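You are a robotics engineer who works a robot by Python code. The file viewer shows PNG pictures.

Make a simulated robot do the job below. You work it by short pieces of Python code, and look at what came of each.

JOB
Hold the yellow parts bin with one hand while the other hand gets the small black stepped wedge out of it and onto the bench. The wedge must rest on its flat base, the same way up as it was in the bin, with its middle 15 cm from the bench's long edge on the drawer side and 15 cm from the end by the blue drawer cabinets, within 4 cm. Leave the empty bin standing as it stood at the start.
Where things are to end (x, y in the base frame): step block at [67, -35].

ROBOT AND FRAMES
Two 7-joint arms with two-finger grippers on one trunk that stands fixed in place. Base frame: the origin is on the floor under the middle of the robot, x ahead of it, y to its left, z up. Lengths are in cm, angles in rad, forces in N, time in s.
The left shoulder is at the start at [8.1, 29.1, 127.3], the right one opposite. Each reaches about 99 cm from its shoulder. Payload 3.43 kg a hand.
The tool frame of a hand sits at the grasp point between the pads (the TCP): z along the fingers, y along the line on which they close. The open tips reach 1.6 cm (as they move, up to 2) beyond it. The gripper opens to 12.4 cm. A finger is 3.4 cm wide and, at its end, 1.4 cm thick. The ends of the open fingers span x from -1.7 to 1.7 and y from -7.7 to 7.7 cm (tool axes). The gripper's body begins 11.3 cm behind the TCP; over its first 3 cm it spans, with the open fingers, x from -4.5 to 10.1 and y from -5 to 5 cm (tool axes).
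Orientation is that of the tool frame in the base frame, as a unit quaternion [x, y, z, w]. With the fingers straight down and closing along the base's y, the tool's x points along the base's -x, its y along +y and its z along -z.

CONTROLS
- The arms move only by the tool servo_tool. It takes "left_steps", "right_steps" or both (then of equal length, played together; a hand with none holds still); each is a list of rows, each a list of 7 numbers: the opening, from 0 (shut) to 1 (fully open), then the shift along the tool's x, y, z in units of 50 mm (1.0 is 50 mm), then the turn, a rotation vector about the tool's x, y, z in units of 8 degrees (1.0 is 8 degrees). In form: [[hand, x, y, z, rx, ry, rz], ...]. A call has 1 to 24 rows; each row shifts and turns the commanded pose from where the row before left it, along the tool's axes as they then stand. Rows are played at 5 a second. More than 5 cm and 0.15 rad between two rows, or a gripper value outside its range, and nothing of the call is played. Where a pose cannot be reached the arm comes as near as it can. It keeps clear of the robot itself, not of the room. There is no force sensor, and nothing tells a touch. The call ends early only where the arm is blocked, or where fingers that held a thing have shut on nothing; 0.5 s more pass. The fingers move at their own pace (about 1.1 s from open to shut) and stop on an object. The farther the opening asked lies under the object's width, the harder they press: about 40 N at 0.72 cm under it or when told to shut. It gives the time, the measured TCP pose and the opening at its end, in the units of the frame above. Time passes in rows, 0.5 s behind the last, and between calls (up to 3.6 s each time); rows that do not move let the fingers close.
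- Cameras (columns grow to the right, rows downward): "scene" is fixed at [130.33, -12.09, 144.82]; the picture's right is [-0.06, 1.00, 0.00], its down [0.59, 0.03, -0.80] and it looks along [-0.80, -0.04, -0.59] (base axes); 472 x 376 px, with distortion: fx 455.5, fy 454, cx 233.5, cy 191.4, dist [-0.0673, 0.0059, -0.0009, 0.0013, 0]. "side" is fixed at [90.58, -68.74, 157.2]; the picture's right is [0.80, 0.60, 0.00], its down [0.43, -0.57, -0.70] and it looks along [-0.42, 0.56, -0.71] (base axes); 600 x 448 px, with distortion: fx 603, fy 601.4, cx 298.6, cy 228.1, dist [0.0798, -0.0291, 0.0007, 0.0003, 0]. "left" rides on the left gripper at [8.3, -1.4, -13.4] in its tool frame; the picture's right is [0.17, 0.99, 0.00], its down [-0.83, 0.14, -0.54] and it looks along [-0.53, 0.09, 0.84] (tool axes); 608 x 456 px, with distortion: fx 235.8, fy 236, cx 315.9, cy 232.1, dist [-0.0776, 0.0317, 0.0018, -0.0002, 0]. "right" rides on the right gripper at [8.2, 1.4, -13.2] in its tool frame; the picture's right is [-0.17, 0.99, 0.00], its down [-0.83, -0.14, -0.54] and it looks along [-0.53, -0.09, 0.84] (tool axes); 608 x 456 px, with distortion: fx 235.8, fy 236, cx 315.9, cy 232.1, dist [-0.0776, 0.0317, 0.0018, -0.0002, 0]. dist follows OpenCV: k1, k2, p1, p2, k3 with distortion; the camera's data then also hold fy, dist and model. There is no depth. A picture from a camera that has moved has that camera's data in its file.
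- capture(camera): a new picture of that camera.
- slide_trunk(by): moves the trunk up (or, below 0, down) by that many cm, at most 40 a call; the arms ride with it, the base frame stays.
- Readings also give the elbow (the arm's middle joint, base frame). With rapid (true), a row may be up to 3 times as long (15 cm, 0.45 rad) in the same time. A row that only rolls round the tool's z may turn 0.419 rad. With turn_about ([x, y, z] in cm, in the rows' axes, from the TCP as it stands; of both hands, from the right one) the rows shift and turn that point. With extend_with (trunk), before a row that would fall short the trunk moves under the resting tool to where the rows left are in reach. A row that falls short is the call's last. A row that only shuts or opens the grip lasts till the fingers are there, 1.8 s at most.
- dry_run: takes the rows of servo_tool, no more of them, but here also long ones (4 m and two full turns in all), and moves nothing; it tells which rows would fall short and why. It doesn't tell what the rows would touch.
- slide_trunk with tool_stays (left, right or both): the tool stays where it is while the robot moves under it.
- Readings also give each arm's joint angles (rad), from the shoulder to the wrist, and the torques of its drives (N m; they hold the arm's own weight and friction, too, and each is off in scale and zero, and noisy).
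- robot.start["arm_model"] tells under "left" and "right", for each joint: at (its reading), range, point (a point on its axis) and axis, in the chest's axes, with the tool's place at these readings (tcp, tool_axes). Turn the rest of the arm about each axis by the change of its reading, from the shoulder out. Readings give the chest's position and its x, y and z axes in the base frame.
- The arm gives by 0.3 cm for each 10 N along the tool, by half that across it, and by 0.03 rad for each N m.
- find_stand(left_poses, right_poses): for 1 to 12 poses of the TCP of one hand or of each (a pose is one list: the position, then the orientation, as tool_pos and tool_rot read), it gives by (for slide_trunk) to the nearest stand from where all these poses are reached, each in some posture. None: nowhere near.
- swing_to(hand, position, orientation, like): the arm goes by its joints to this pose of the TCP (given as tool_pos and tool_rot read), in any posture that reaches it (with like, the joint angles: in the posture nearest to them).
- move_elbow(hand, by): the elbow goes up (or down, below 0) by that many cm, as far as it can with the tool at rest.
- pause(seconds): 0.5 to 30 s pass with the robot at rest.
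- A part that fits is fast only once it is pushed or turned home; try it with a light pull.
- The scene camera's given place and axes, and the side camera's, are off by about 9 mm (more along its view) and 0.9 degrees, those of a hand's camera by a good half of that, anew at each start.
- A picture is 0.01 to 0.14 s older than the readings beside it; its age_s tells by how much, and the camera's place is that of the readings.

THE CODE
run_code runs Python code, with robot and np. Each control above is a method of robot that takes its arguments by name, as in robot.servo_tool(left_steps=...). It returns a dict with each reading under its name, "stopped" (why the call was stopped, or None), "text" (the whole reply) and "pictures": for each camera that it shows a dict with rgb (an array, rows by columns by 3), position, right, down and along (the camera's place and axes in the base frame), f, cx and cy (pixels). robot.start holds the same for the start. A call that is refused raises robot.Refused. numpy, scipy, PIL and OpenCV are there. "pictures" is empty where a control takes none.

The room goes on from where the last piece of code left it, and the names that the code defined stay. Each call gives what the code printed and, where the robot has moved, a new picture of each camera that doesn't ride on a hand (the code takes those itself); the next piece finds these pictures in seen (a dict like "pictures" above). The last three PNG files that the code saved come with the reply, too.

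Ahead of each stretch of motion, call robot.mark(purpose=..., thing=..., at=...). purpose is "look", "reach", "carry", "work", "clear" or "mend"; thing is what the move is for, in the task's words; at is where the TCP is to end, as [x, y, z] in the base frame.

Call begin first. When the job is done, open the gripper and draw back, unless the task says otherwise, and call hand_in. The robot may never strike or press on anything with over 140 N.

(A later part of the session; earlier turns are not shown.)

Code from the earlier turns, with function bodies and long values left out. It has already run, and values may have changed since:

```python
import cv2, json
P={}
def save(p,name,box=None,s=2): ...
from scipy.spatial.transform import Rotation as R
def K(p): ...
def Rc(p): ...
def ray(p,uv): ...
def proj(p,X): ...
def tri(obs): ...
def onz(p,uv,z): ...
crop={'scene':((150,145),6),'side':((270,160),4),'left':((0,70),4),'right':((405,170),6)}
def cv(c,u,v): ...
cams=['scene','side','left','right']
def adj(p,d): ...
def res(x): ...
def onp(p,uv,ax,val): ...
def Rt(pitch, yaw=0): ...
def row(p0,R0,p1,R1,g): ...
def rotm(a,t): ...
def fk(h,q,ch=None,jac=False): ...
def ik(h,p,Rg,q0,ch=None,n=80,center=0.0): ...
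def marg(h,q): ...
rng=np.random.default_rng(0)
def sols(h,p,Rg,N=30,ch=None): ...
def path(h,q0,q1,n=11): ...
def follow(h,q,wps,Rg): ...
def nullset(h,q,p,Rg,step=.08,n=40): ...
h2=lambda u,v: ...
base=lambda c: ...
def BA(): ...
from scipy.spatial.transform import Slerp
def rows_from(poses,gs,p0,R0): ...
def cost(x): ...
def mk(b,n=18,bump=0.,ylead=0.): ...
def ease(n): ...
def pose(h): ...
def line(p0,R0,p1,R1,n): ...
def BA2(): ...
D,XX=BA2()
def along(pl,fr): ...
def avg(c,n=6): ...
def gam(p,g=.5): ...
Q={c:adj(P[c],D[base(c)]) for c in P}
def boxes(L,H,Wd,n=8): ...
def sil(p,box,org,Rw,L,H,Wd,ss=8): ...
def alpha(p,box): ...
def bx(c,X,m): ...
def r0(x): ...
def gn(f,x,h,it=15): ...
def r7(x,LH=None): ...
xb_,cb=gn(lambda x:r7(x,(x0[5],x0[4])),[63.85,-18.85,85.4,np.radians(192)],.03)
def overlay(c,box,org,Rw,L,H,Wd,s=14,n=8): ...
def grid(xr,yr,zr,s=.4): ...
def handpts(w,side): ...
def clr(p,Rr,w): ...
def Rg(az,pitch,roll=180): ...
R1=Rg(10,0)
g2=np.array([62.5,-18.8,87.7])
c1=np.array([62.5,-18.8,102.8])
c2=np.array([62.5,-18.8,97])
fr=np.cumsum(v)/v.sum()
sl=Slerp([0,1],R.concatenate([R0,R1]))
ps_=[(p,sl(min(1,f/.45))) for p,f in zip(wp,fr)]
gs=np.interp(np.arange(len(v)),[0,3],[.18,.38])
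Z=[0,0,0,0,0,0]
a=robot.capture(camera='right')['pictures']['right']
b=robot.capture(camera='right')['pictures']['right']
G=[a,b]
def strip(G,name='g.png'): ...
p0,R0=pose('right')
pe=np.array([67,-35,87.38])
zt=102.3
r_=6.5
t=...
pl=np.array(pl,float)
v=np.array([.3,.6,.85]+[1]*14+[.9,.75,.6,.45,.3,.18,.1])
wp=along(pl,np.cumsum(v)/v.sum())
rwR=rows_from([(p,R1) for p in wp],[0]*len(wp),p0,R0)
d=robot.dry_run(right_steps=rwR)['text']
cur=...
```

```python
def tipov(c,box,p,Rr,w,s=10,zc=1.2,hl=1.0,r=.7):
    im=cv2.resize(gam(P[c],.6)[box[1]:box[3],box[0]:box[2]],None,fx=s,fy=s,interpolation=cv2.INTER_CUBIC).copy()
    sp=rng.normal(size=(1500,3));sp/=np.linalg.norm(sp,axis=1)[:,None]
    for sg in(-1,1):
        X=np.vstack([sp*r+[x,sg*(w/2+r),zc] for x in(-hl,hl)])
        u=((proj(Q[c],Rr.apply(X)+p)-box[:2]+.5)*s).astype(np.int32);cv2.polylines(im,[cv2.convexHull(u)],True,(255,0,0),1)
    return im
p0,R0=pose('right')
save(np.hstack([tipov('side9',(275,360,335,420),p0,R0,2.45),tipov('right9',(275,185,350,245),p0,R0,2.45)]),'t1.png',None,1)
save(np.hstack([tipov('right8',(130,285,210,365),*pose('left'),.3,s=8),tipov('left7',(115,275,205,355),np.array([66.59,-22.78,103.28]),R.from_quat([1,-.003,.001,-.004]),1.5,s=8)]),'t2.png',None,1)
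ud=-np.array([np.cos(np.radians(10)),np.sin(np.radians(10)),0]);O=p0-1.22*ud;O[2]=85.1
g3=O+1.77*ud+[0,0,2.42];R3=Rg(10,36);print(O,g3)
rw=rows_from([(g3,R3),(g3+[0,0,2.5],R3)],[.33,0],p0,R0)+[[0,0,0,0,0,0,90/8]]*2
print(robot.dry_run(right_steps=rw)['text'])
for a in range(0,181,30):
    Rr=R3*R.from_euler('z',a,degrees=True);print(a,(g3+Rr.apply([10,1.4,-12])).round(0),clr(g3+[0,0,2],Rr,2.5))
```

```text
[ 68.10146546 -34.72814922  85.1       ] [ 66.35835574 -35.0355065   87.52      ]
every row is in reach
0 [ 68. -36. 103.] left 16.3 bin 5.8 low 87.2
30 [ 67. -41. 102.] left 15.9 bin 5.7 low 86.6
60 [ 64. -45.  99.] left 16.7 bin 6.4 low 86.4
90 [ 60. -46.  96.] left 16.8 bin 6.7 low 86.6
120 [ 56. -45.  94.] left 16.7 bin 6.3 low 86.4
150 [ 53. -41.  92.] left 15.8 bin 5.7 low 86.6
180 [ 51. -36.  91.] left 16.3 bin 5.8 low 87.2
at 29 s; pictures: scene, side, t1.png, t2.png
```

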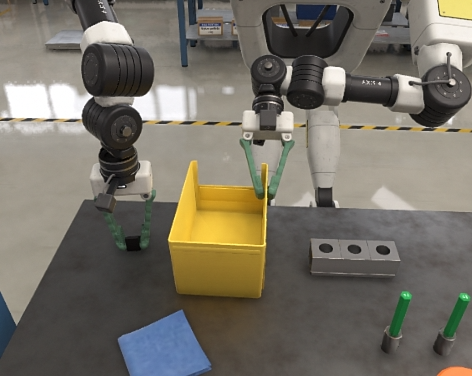

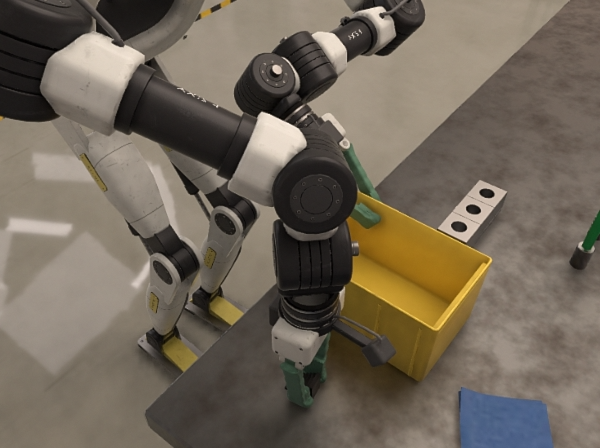

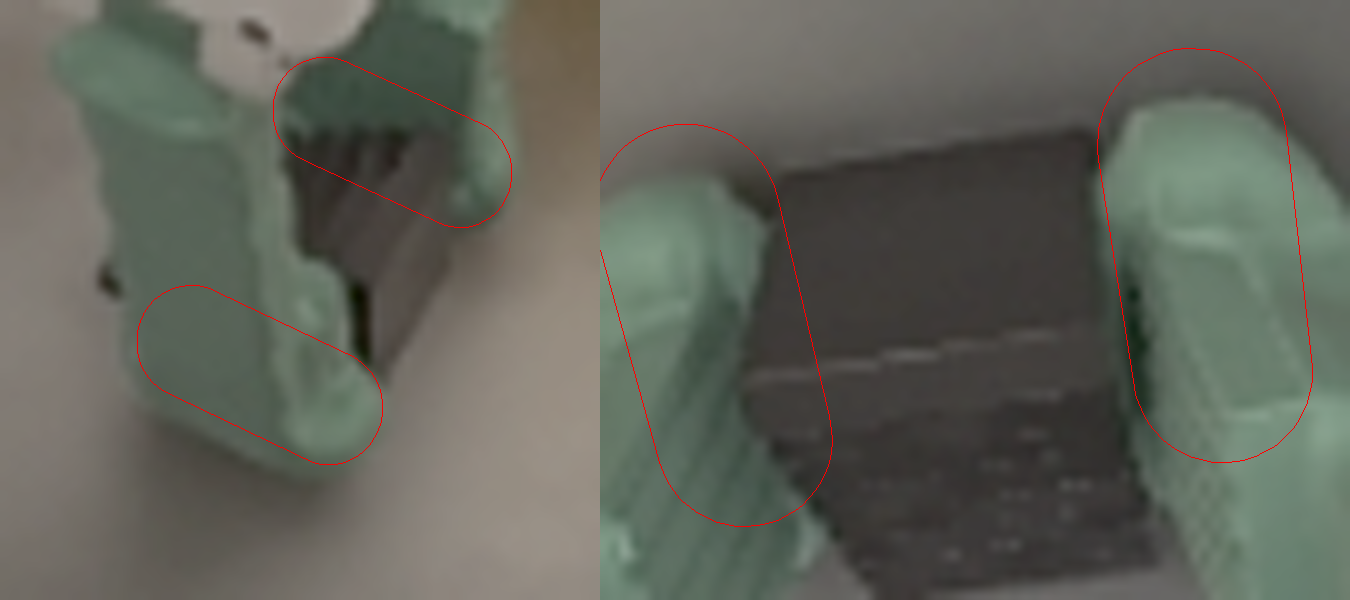

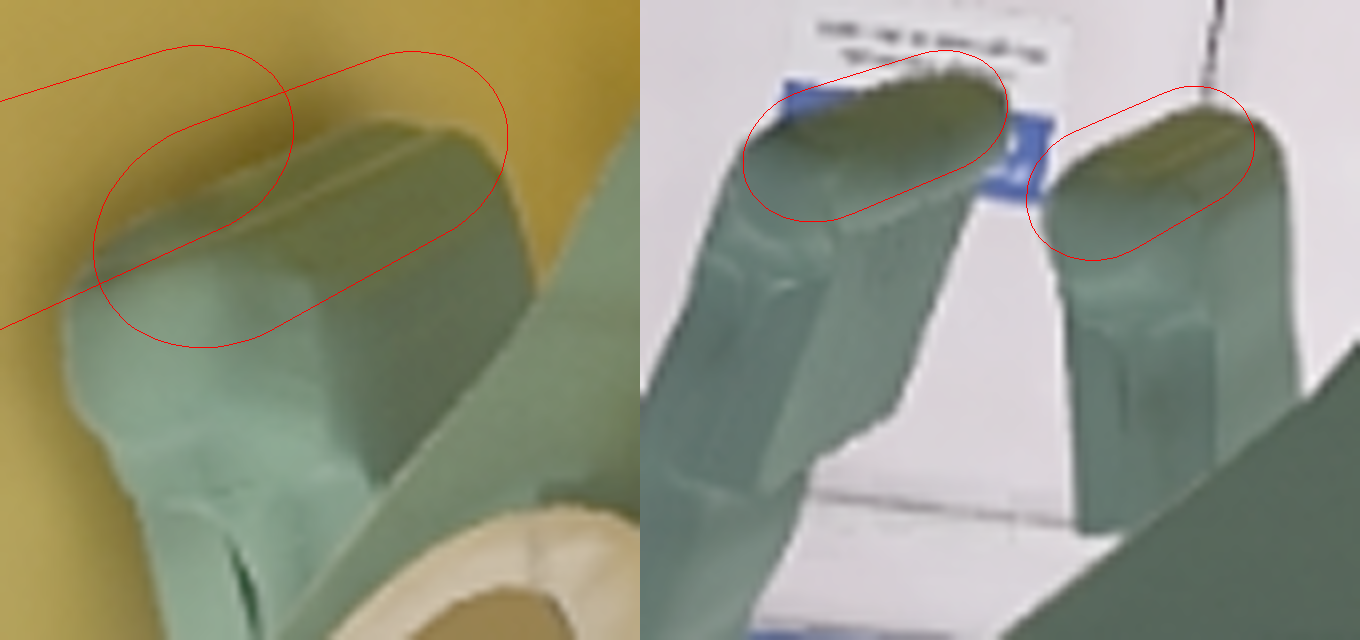

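```python
g3=O+1.55*ud;g3[2]=87.47;R3=Rg(10,35)
ps_=line(p0,R0,g3,R3,8);ps_=[(p+[0,0,.45*np.sin(np.pi*(i+1)/8)],Rr) for i,(p,Rr) in enumerate(ps_)]
rwR=[[.35]+Z]+rows_from(ps_,[.35]*8,p0,R0)
d=robot.dry_run(right_steps=rwR)['text'];print(d)
if 'every row' in d:
    robot.mark(purpose='mend',thing='small black stepped wedge',at=[float(x) for x in g3])
    cur=robot.servo_tool(right_steps=rwR);print(cur['text'])
    for c in('right','side','scene'): P[c+'10']=avg(c,3);Q[c+'10']=adj(P[c+'10'],D[c])
    Rw=R.from_euler('z',190,degrees=True)
    save(overlay('right10',(250,175,370,280),O,Rw,4,3.2,2.5,s=8),'r.png',None,1)
    save(overlay('side10',(260,340,350,420),O,Rw,4,3.2,2.5,s=10),'s.png',None,1)
    save(overlay('scene10',(90,205,170,275),O,Rw,4,3.2,2.5,s=10),'sc.png',None,1)
    print(g3,(R3.inv()*pose('right')[1]).as_rotvec())
```

```text
every row is in reach
time: 31.8
left_tool_pos: [60.11, -10.31, 94.71]
left_tool_rot: [-0.003, 0.885, -0.003, 0.466]
left_grip_width: 0.29
left_joint angles: [1.456, -0.017, -1.452, 1.691, -0.168, -1.707, 1.625]
left_joint torques: [20.57, -6.33, 8.35, 8.1, 1.22, 0.08, 0.34]
left_elbow: [39.53, 25.07, 104.9]
right_tool_pos: [66.47, -35.04, 87.58]
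right_tool_rot: [0.951, 0.083, 0.298, -0.025]
right_grip_width: 4.38
right_joint angles: [2.19, 0.911, -2.166, 1.841, -0.571, -0.443, -0.981]
right_joint torques: [18.51, -0.64, 8.93, 0.6, 1.24, -0.46, -0.04]
right_elbow: [33.73, -57.74, 128.13]
right joints allow a turn about the tool's z of: [4.189, -2.094]
trunk travel left (down, up): [-43.0, 16.1]
chest position: [6.37, -0.01, 128.34]
chest axes: [[0.8741, 0.0, -0.4858], [0.0, 1.0, 0.0], [0.4858, 0.0, 0.8741]]
[ 66.57501344 -34.9973039   87.47      ] [-0.00215635 -0.00370685 -0.00025864]
at 32 s; pictures: scene, side, r.png, s.png, sc.png
```

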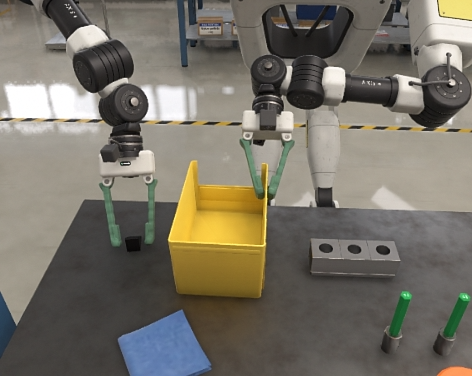

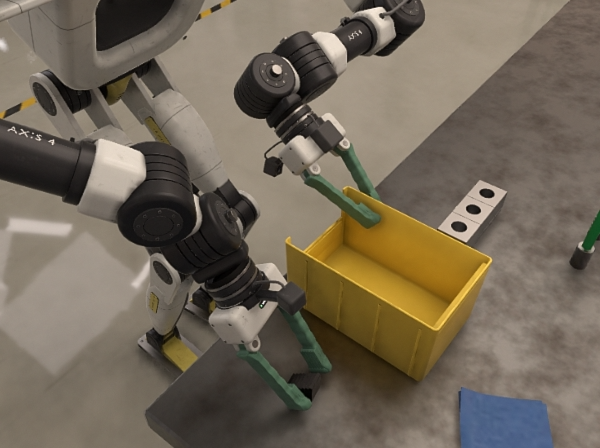

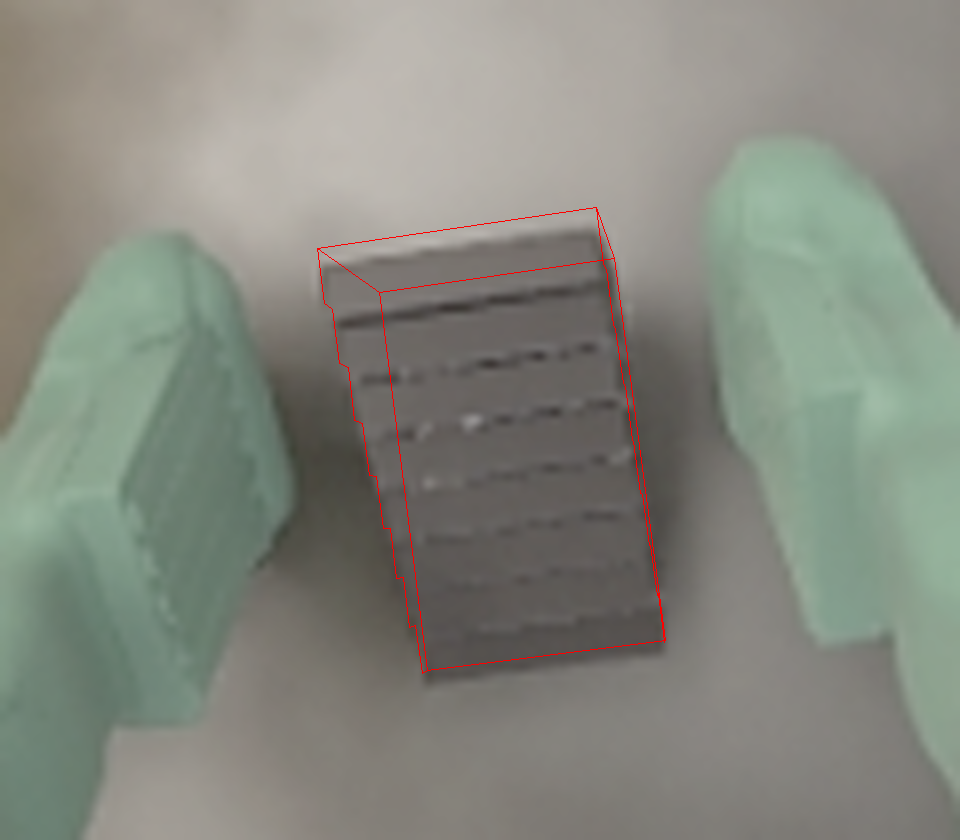

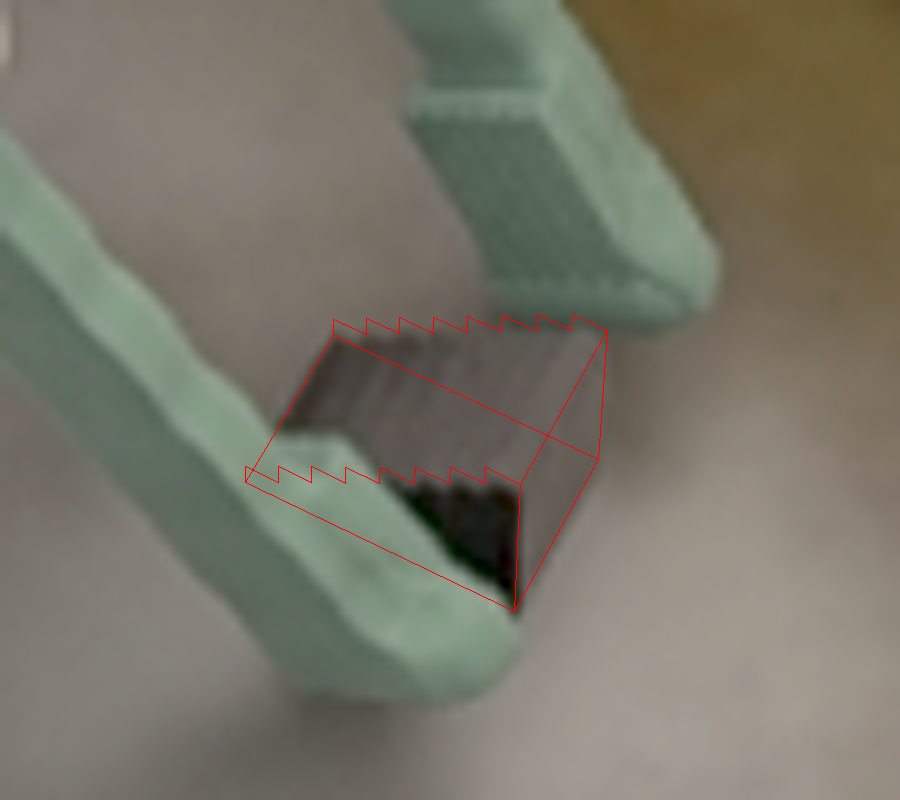

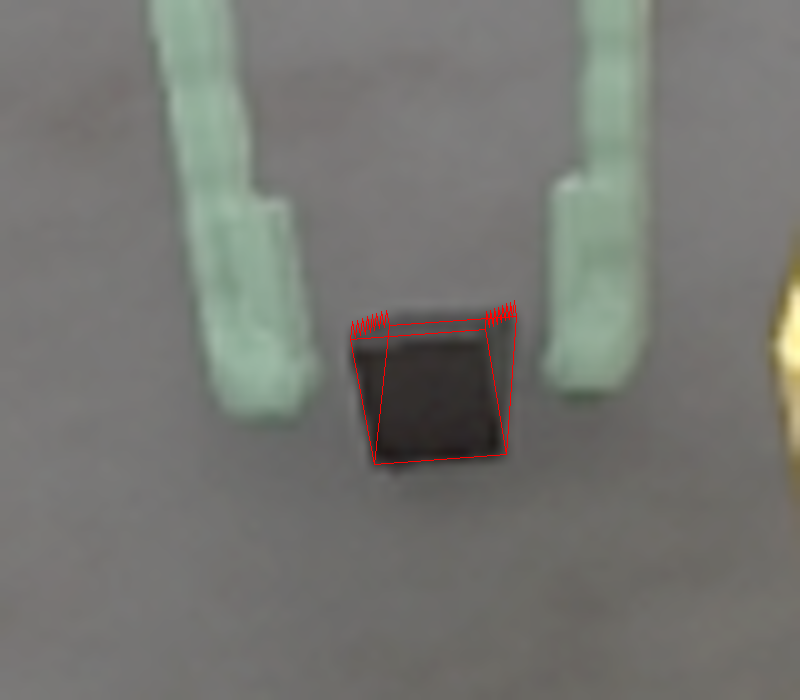

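```python
p0,R0=pose('right')
def ontool(c,uv,y):
    o,d=ray(Q[c],uv);o=R0.inv().apply(o-p0);d=R0.inv().apply(d);return (o+d*(y-o[1])/d[1]).round(2)
crop['side10']=((260,340),10);crop['right10']=((250,175),8);crop['scene10']=((90,205),10)
print('pad end',[ontool('side10',cv('side10',*uv),-2.19) for uv in[(497,285),(630,281),(415,115),(535,115)]])
print('tip',[ontool('side10',cv('side10',*uv),2.9) for uv in[(300,690),(380,700),(460,703),(500,685),(520,645)]])
print('wedge side',[ontool('side10',cv('side10',*uv),1.25) for uv in[(519,488),(518,618)]])
for a,b,c in [((322,268),(606,336),(487,337)),((597,228),(519,488),(354,349))]:
    print(tri([(Q['right10'],cv('right10',*a)),(Q['side10'],cv('side10',*b)),(Q['scene10'],cv('scene10',*c))]))
print(tri([(Q['side10'],cv('side10',518,618)),(Q['scene10'],cv('scene10',372,466))]))
```

```text
pad end [array([-0.88, -2.19,  0.65]), array([ 1.56, -2.19,  0.47]), array([-0.16, -2.19, -2.65]), array([ 1.95, -2.19, -2.67])]
tip [array([-2.64,  2.9 ,  2.72]), array([-1.24,  2.9 ,  2.77]), array([0.23, 2.9 , 2.66]), array([1.22, 2.9 , 2.2 ]), array([2.12, 2.9 , 1.35])]
wedge side [array([1.72, 1.25, 0.41]), array([-0.03,  1.25,  3.07])]
(array([ 67.79641144, -33.48516462,  88.04063744]), [0.05, 0.06, 0.03])
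(array([ 68.21931401, -35.92813509,  87.99817235]), [0.04, 0.05, 0.03])
(array([ 68.39648482, -35.99821341,  85.1219312 ]), [0.02, 0.02])
at 32 s; pictures: none, as the robot has not moved
```

```python
g4=p0-0.22*ud+[0,0,-0.35]
robot.mark(purpose='mend',thing='small black stepped wedge',at=[float(x) for x in g4])
cur=robot.servo_tool(right_steps=rows_from([(g4,R0),(g4,R0)],[.35]*2,p0,R0)+[[0]+Z]);print(cur['text'])
for c in('right','side','scene'): P[c+'11']=avg(c,3);Q[c+'11']=adj(P[c+'11'],D[c])
O=np.array([68.0,-34.72,85.0])
save(overlay('right11',(250,175,370,280),O,Rw,4,3.0,2.5,s=8),'r.png',None,1)
save(overlay('side11',(260,340,350,420),O,Rw,4,3.0,2.5,s=10),'s.png',None,1)
save(overlay('scene11',(90,205,170,275),O,Rw,4,3.0,2.5,s=10),'sc.png',None,1)
```

```text
time: 33.6
left_tool_pos: [60.08, -10.3, 94.67]
left_tool_rot: [-0.003, 0.885, -0.002, 0.466]
left_grip_width: 0.29
left_joint angles: [1.457, -0.017, -1.456, 1.691, -0.166, -1.707, 1.628]
left_joint torques: [20.85, -6.78, 10.58, 7.46, 1.19, -0.06, 0.16]
left_elbow: [39.53, 25.07, 104.9]
right_tool_pos: [66.8, -35.0, 87.18]
right_tool_rot: [0.951, 0.082, 0.298, -0.026]
right_grip_width: 2.5
right_joint angles: [2.18, 0.904, -2.164, 1.829, -0.56, -0.44, -0.984]
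right_joint torques: [17.81, -0.9, 8.3, 0.98, 0.71, -0.23, -0.1]
right_elbow: [34.08, -57.76, 128.27]
right joints allow a turn about the tool's z of: [4.189, -2.094]
trunk travel left (down, up): [-43.0, 16.1]
chest position: [6.37, -0.0, 128.34]
chest axes: [[0.8741, 0.0, -0.4858], [0.0, 1.0, -0.0001], [0.4858, 0.0001, 0.8741]]
at 34 s; pictures: scene, side, r.png, s.png, sc.png
```

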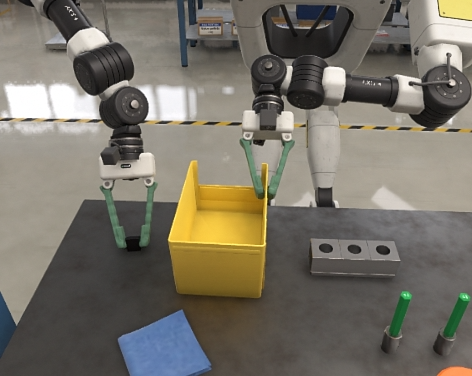

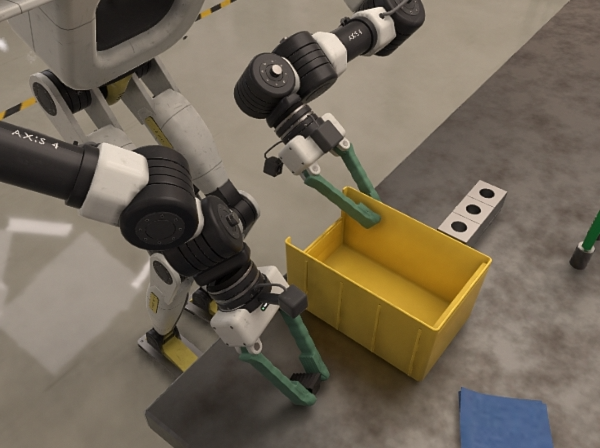

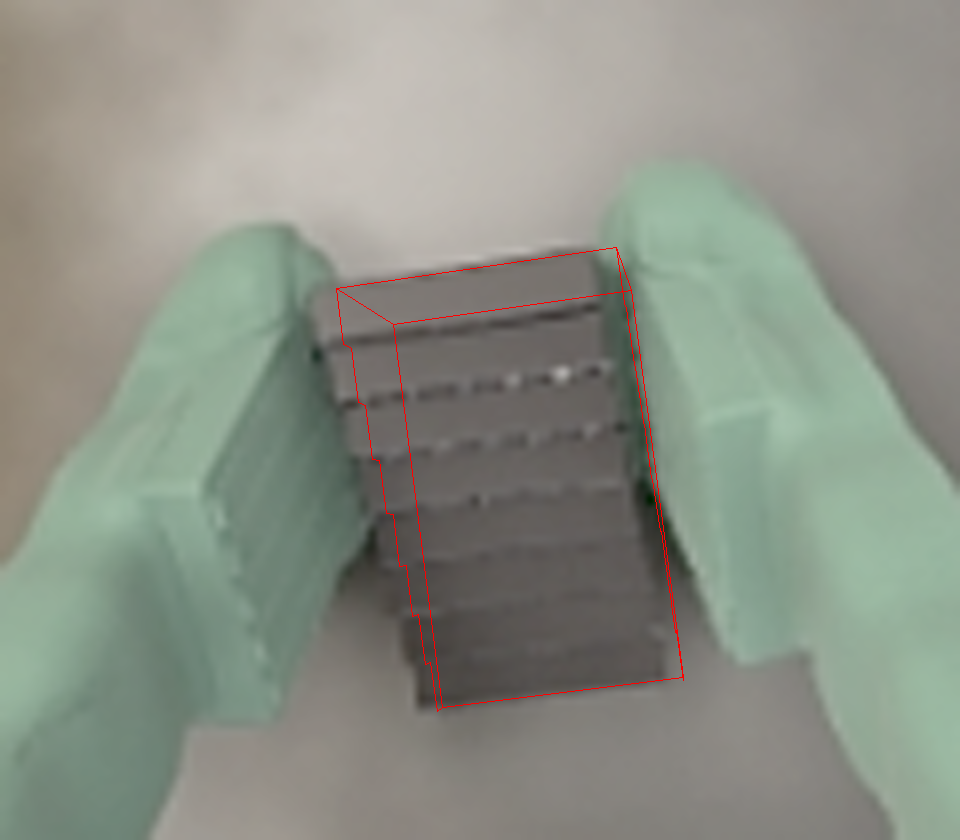

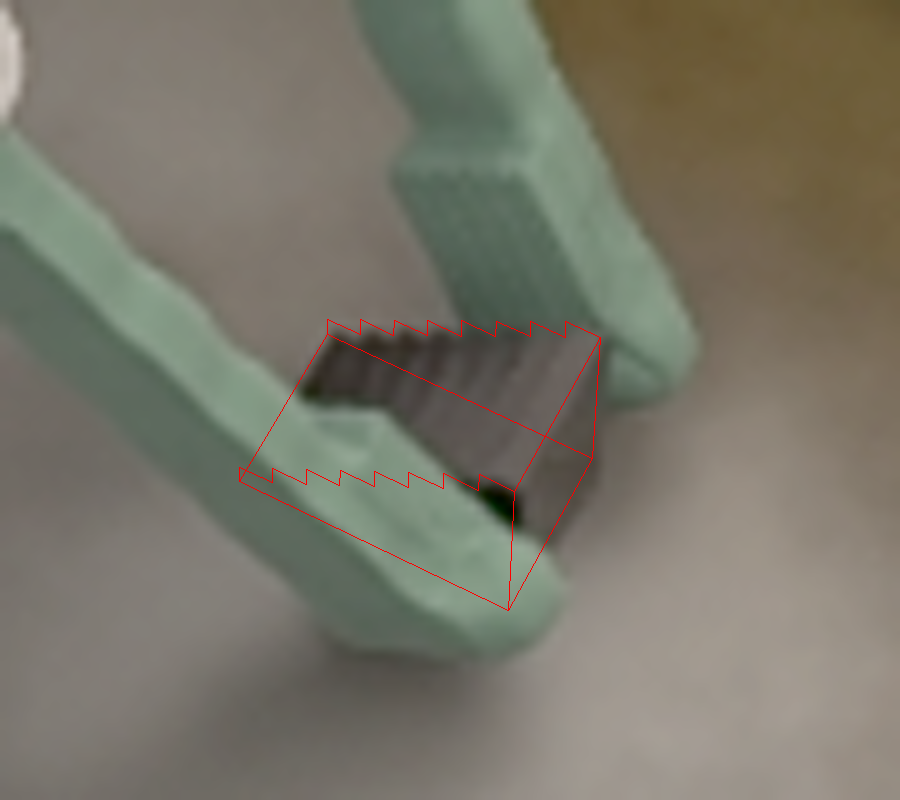

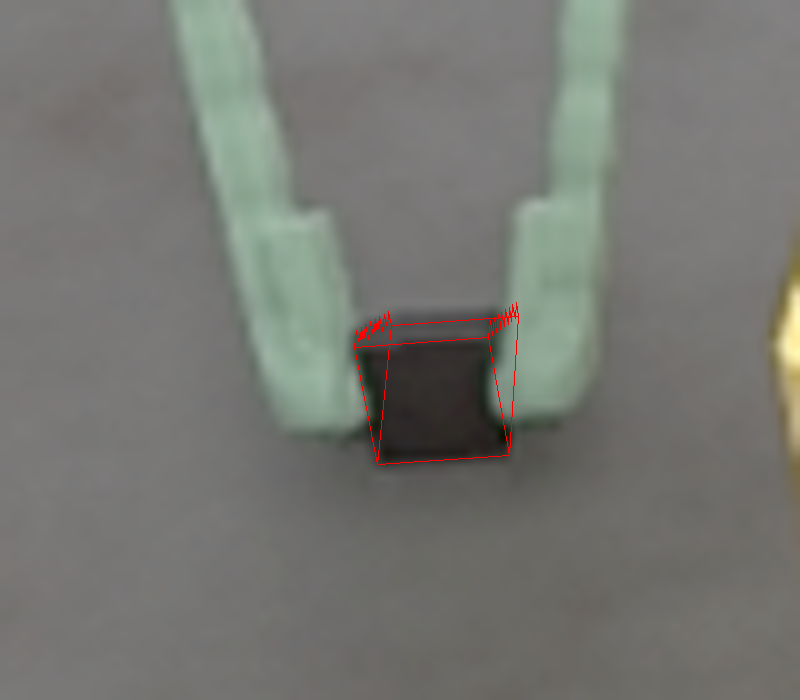

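```python
p0,R0=pose('right');rz=lambda a:R.from_euler('z',a,degrees=True)
up=[(p0+[0,0,.5],R0),(p0+[0,0,1.5],R0*rz(2)),(p0+[0,0,2.3],R0*rz(10))]
rw=rows_from(up,[0]*3,p0,R0)
rolls=[13,17,20,20,20,20,20,17,13]
rw+=[[0,0,0,0,0,0,a/8] for a in rolls]
pm,Rm=p0+[0,0,2.3],R0*rz(10+sum(rolls))
R5=Rg(10,38,0);pe=np.array([67.0,-35.0,87.18])
sl=Slerp([0,1],R.concatenate([Rm,R5]))
dn=[(pm+(pe-pm)*f,sl(g)) for f,g in zip([.2,.5,.78,.94,1],[.65,.95,1,1,1])]
rw+=rows_from(dn,[0]*5,pm,Rm)
d=robot.dry_run(right_steps=rw)['text'];print(d)
if 'every row' in d:
    robot.mark(purpose='mend',thing='small black stepped wedge',at=[float(x) for x in pe])
    cur=robot.servo_tool(right_steps=rw);print(cur['text'])
    for c in('right','side','scene'): P[c+'12']=avg(c,3);Q[c+'12']=adj(P[c+'12'],D[c])
    p1,R1_=pose('right');dR=R1_*R0.inv();O2=p1+dR.apply(O+[0.03,.1,0]-p0);Rw2=dR*Rw
    print(O2,'base normal',Rw2.apply([-1,0,0]))
    save(overlay('right12',(250,175,370,280),O2,Rw2,4,3.0,2.5,s=8),'r.png',None,1)
    save(overlay('side12',(260,340,350,420),O2,Rw2,4,3.0,2.5,s=10),'s.png',None,1)
    save(overlay('scene12',(90,205,170,275),O2,Rw2,4,3.0,2.5,s=10),'sc.png',None,1)
```

```text
every row is in reach
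time: 37.2
left_tool_pos: [60.12, -10.31, 94.71]
left_tool_rot: [-0.003, 0.885, -0.003, 0.465]
left_grip_width: 0.29
left_joint angles: [1.454, -0.017, -1.454, 1.689, -0.168, -1.705, 1.627]
left_joint torques: [20.49, -6.9, 7.62, 7.96, 1.21, -0.02, 0.32]
left_elbow: [39.48, 25.27, 105.32]
right_tool_pos: [67.02, -35.08, 87.27]
right_tool_rot: [-0.084, 0.941, 0.029, 0.326]
right_grip_width: 2.5
right_joint angles: [1.81, 1.011, -1.67, 1.833, -0.66, -0.55, 1.944]
right_joint torques: [18.42, 3.63, 10.29, 2.35, 1.53, -0.63, -0.06]
right_elbow: [30.29, -59.77, 120.91]
right joints allow a turn about the tool's z of: [1.047, -5.236]
trunk travel left (down, up): [-43.0, 16.1]
chest position: [6.41, 0.02, 128.27]
chest axes: [[0.8746, 0.0, -0.4848], [0.0, 1.0, 0.0], [0.4848, 0.0, 0.8746]]
[ 68.73375602 -34.93700849  85.41196509] base normal [-0.28705364 -0.05418957 -0.95638052]
at 37 s; pictures: scene, side, r.png, s.png, sc.png
```

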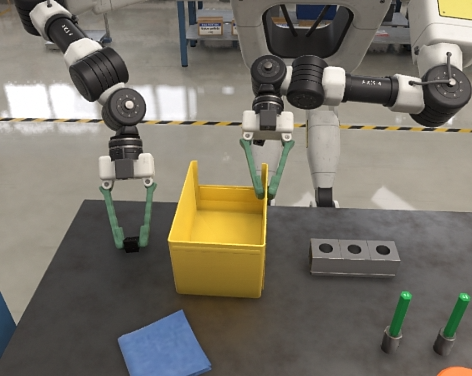

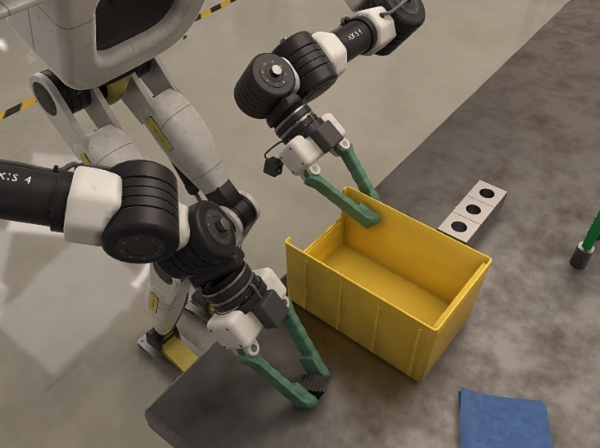

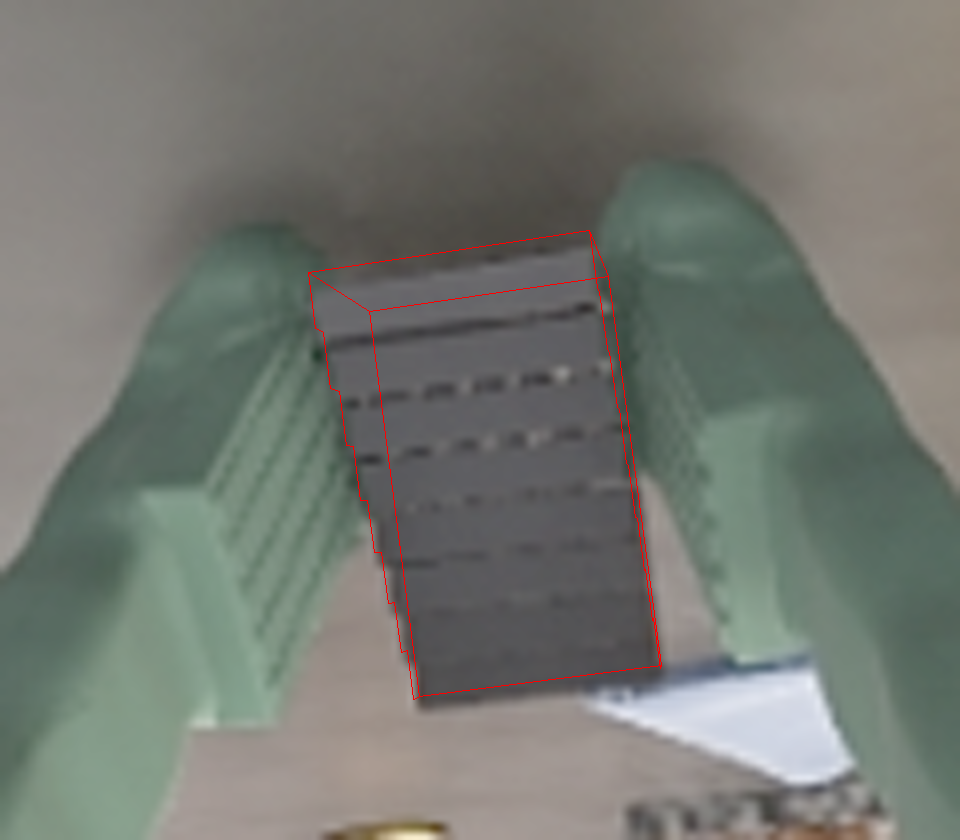

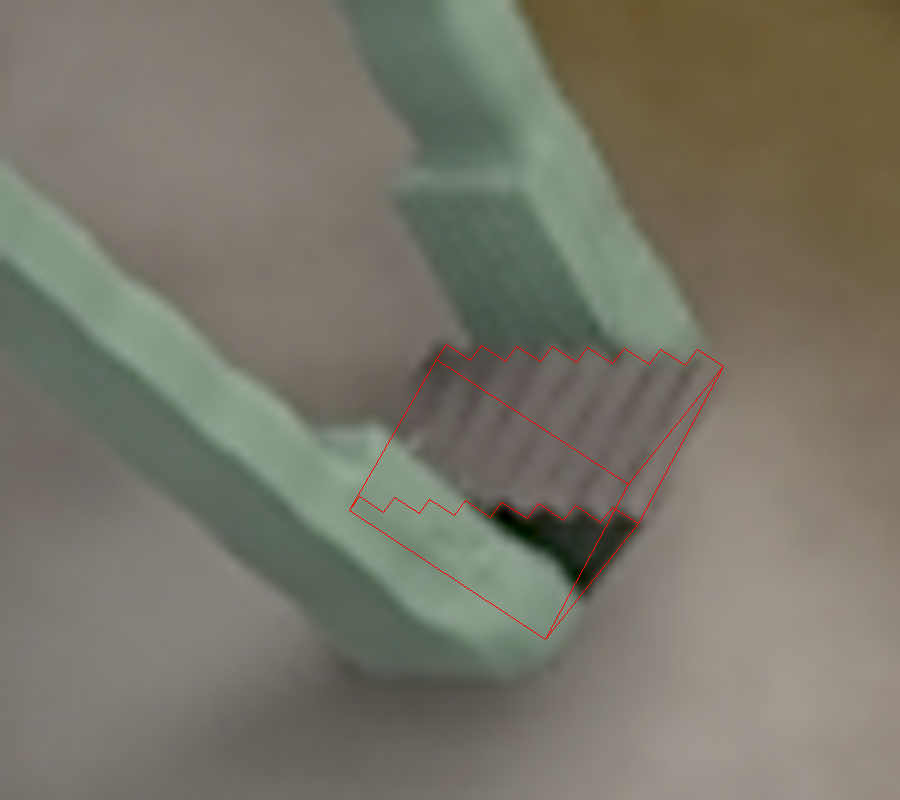

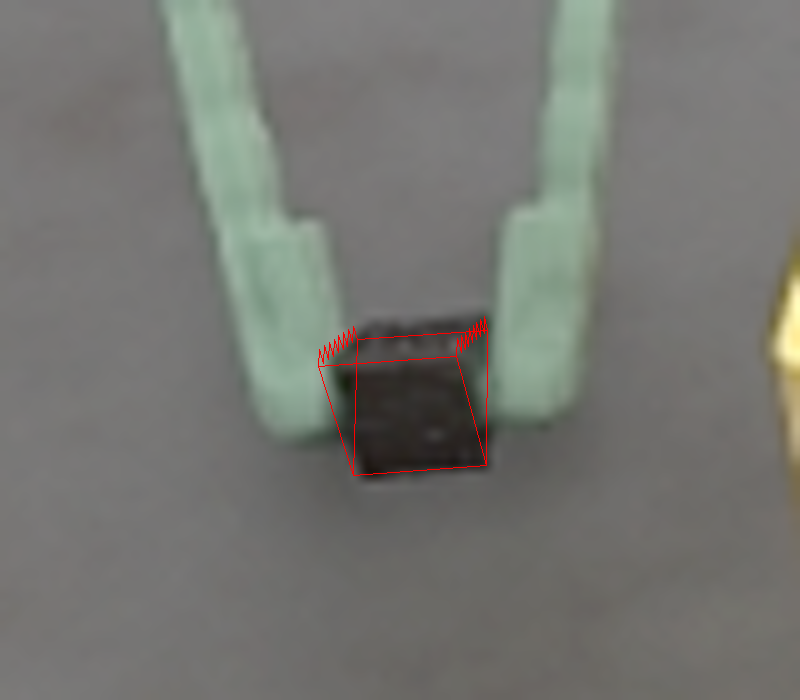

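```python
p0,R0=pose('right');pe=p0+[0,0,-.17]
robot.mark(purpose='carry',thing='small black stepped wedge',at=[float(x) for x in pe])
cur=robot.servo_tool(right_steps=rows_from([(pe,R0)],[0],p0,R0)+[[.36]+Z]);print(cur['text'])
for c in('right','side','scene'): P[c+'13']=avg(c,3);Q[c+'13']=adj(P[c+'13'],D[c])
O3=np.array([68.7,-34.85,85.0])
save(overlay('right13',(250,175,370,280),O3,Rw,3.0,4,2.5,s=8),'r.png',None,1)
save(overlay('side13',(260,340,350,420),O3,Rw,3.0,4,2.5,s=10),'s.png',None,1)
save(overlay('scene13',(90,205,170,275),O3,Rw,3.0,4,2.5,s=10),'sc.png',None,1)
```

```text
time: 38.5
left_tool_pos: [60.09, -10.32, 94.71]
left_tool_rot: [-0.003, 0.885, -0.003, 0.465]
left_grip_width: 0.29
left_joint angles: [1.454, -0.017, -1.452, 1.689, -0.168, -1.703, 1.625]
left_joint torques: [20.88, -7.04, 8.98, 7.47, 1.24, 0.01, 0.32]
left_elbow: [39.46, 25.37, 105.21]
right_tool_pos: [67.01, -35.16, 87.5]
right_tool_rot: [-0.083, 0.941, 0.028, 0.327]
right_grip_width: 4.4
right_joint angles: [1.81, 1.014, -1.669, 1.833, -0.658, -0.55, 1.941]
right_joint torques: [15.32, 0.45, 8.18, 3.54, 1.2, 0.93, -0.06]
right_elbow: [30.34, -60.16, 120.78]
right joints allow a turn about the tool's z of: [1.047, -5.236]
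trunk travel left (down, up): [-43.0, 16.1]
chest position: [6.32, 0.09, 128.32]
chest axes: [[0.8749, 0.0001, -0.4843], [0.0, 1.0, 0.0002], [0.4843, -0.0001, 0.8749]]
at 38 s; pictures: scene, side, r.png, s.png, sc.png
```

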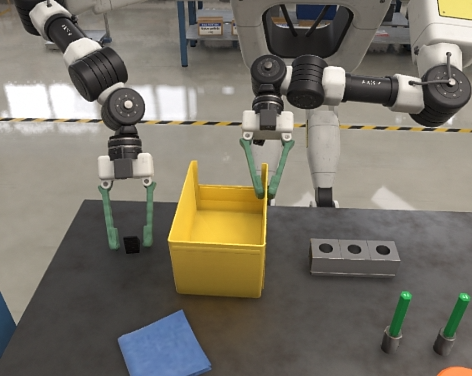

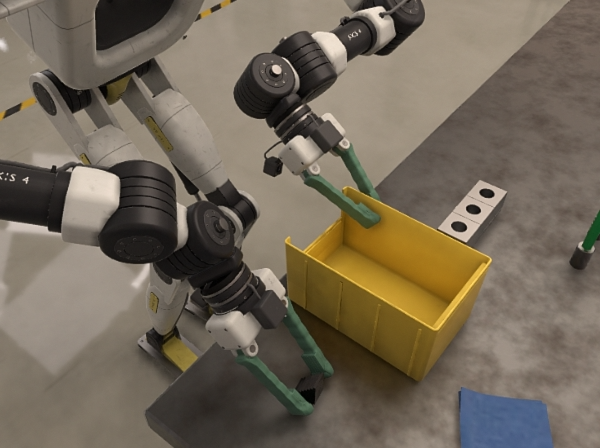

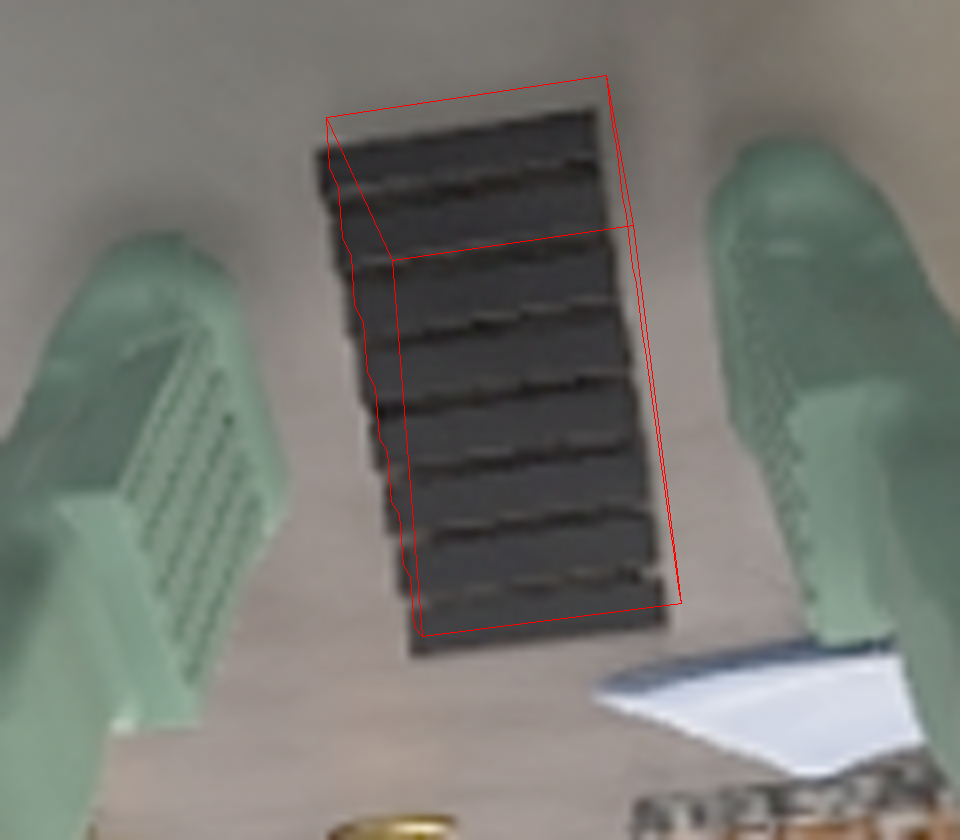

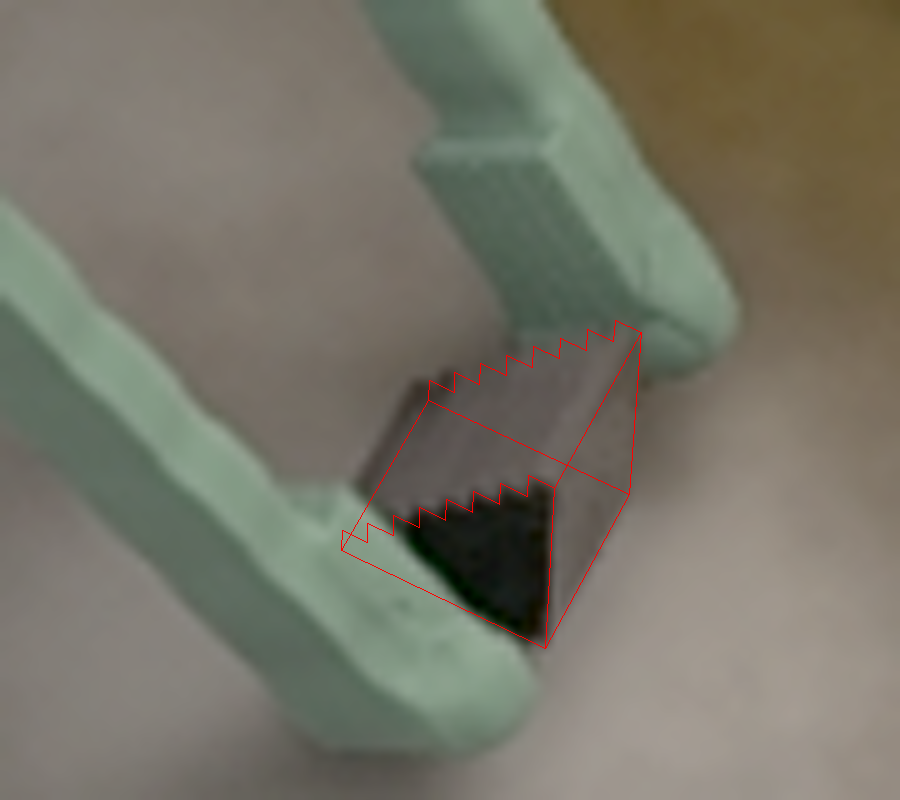

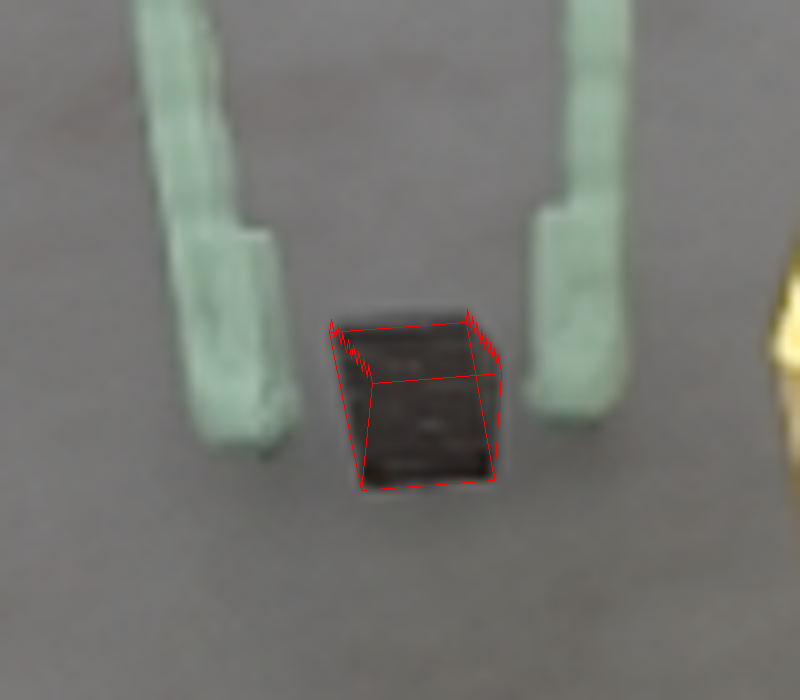

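```python
pr,Rr0=pose('right');pl0,Rl0=pose('left')
n=13;er=np.array([60,-37,103.]);el=np.array([54,-5,106.])
t=ease(n)[:,None];cr=pr+[-.8,-.1,6]
wr=(1-t)**2*pr+2*t*(1-t)*cr+t**2*er
rwR=rows_from([(p,Rr0) for p in wr],np.interp(np.arange(n),[2,10],[.36,1]),pr,Rr0)
t=ease(10)[:,None];cl=np.array([57,-10.3,102.5]);c0_=np.array([58.3,-10.3,99])
wl=(1-t)**3*pl0+3*t*(1-t)**2*c0_+3*t**2*(1-t)*cl+t**3*el
Rl=[R.from_euler('z',-14*max(0,(f-.35)/.65),degrees=True)*Rl0 for f in t[:,0]]
rwL=[[.36]+Z]*3+rows_from(list(zip(wl,Rl)),np.interp(np.arange(10),[1,8],[.36,1]),pl0,Rl0)
print(wl.round(1))
d=robot.dry_run(left_steps=rwL,right_steps=rwR)['text'];print(d)
if 'every row' in d:
    robot.mark(purpose='clear',thing='yellow parts bin and small black stepped wedge',at=[float(x) for x in er])
    cur=robot.servo_tool(left_steps=rwL,right_steps=rwR);print(cur['text'])
    for c in cams: P[c+'14']=avg(c,4);Q[c+'14']=adj(P[c+'14'],D[c])
    save(overlay('side14',(285,360,340,415),O3,Rw,3.0,4,2.5,s=16),'s.png',None,1)
    save(np.hstack([P['scene']['rgb'][145:305,100:310],P['scene14']['rgb'][145:305,100:310]]),'sc.png',None,4)
    save(P['right14'],'r.png')
```

```text
[[ 59.8 -10.3  95.4]
 [ 59.3 -10.3  96.5]
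 [ 58.8 -10.2  97.8]
 [ 58.2 -10.   99.2]
 [ 57.5  -9.6 100.7]
 [ 56.8  -9.  102.1]
 [ 56.   -8.1 103.4]
 [ 55.2  -7.  104.5]
 [ 54.5  -5.9 105.4]
 [ 54.   -5.  106. ]]
every row is in reach
time: 41.6
left_tool_pos: [54.01, -4.91, 105.96]
left_tool_rot: [0.104, 0.881, -0.058, 0.459]
left_grip_width: 12.4
left_joint angles: [1.237, 0.073, -1.073, 2.18, -0.22, -1.845, 1.129]
left_joint torques: [18.01, -6.02, 7.21, 7.4, 0.99, 0.35, 0.28]
left_elbow: [34.99, 29.01, 99.69]
right_tool_pos: [60.11, -36.81, 102.71]
right_tool_rot: [-0.084, 0.941, 0.029, 0.327]
right_grip_width: 12.4
right_joint angles: [2.105, 1.196, -1.55, 2.187, -1.114, -0.435, 2.281]
right_joint torques: [14.24, -0.57, 9.24, 0.39, 1.05, -0.56, -0.05]
right_elbow: [25.02, -63.66, 127.84]
left joints allow a turn about the tool's z of: [4.189, -2.094]
right joints allow a turn about the tool's z of: [0.698, -5.236]
trunk travel left (down, up): [-43.0, 16.1]
chest position: [6.39, -0.01, 128.33]
chest axes: [[0.8746, 0.0001, -0.4848], [0.0, 1.0, 0.0001], [0.4848, -0.0001, 0.8746]]
at 42 s; pictures: scene, side, s.png, sc.png, r.png
```

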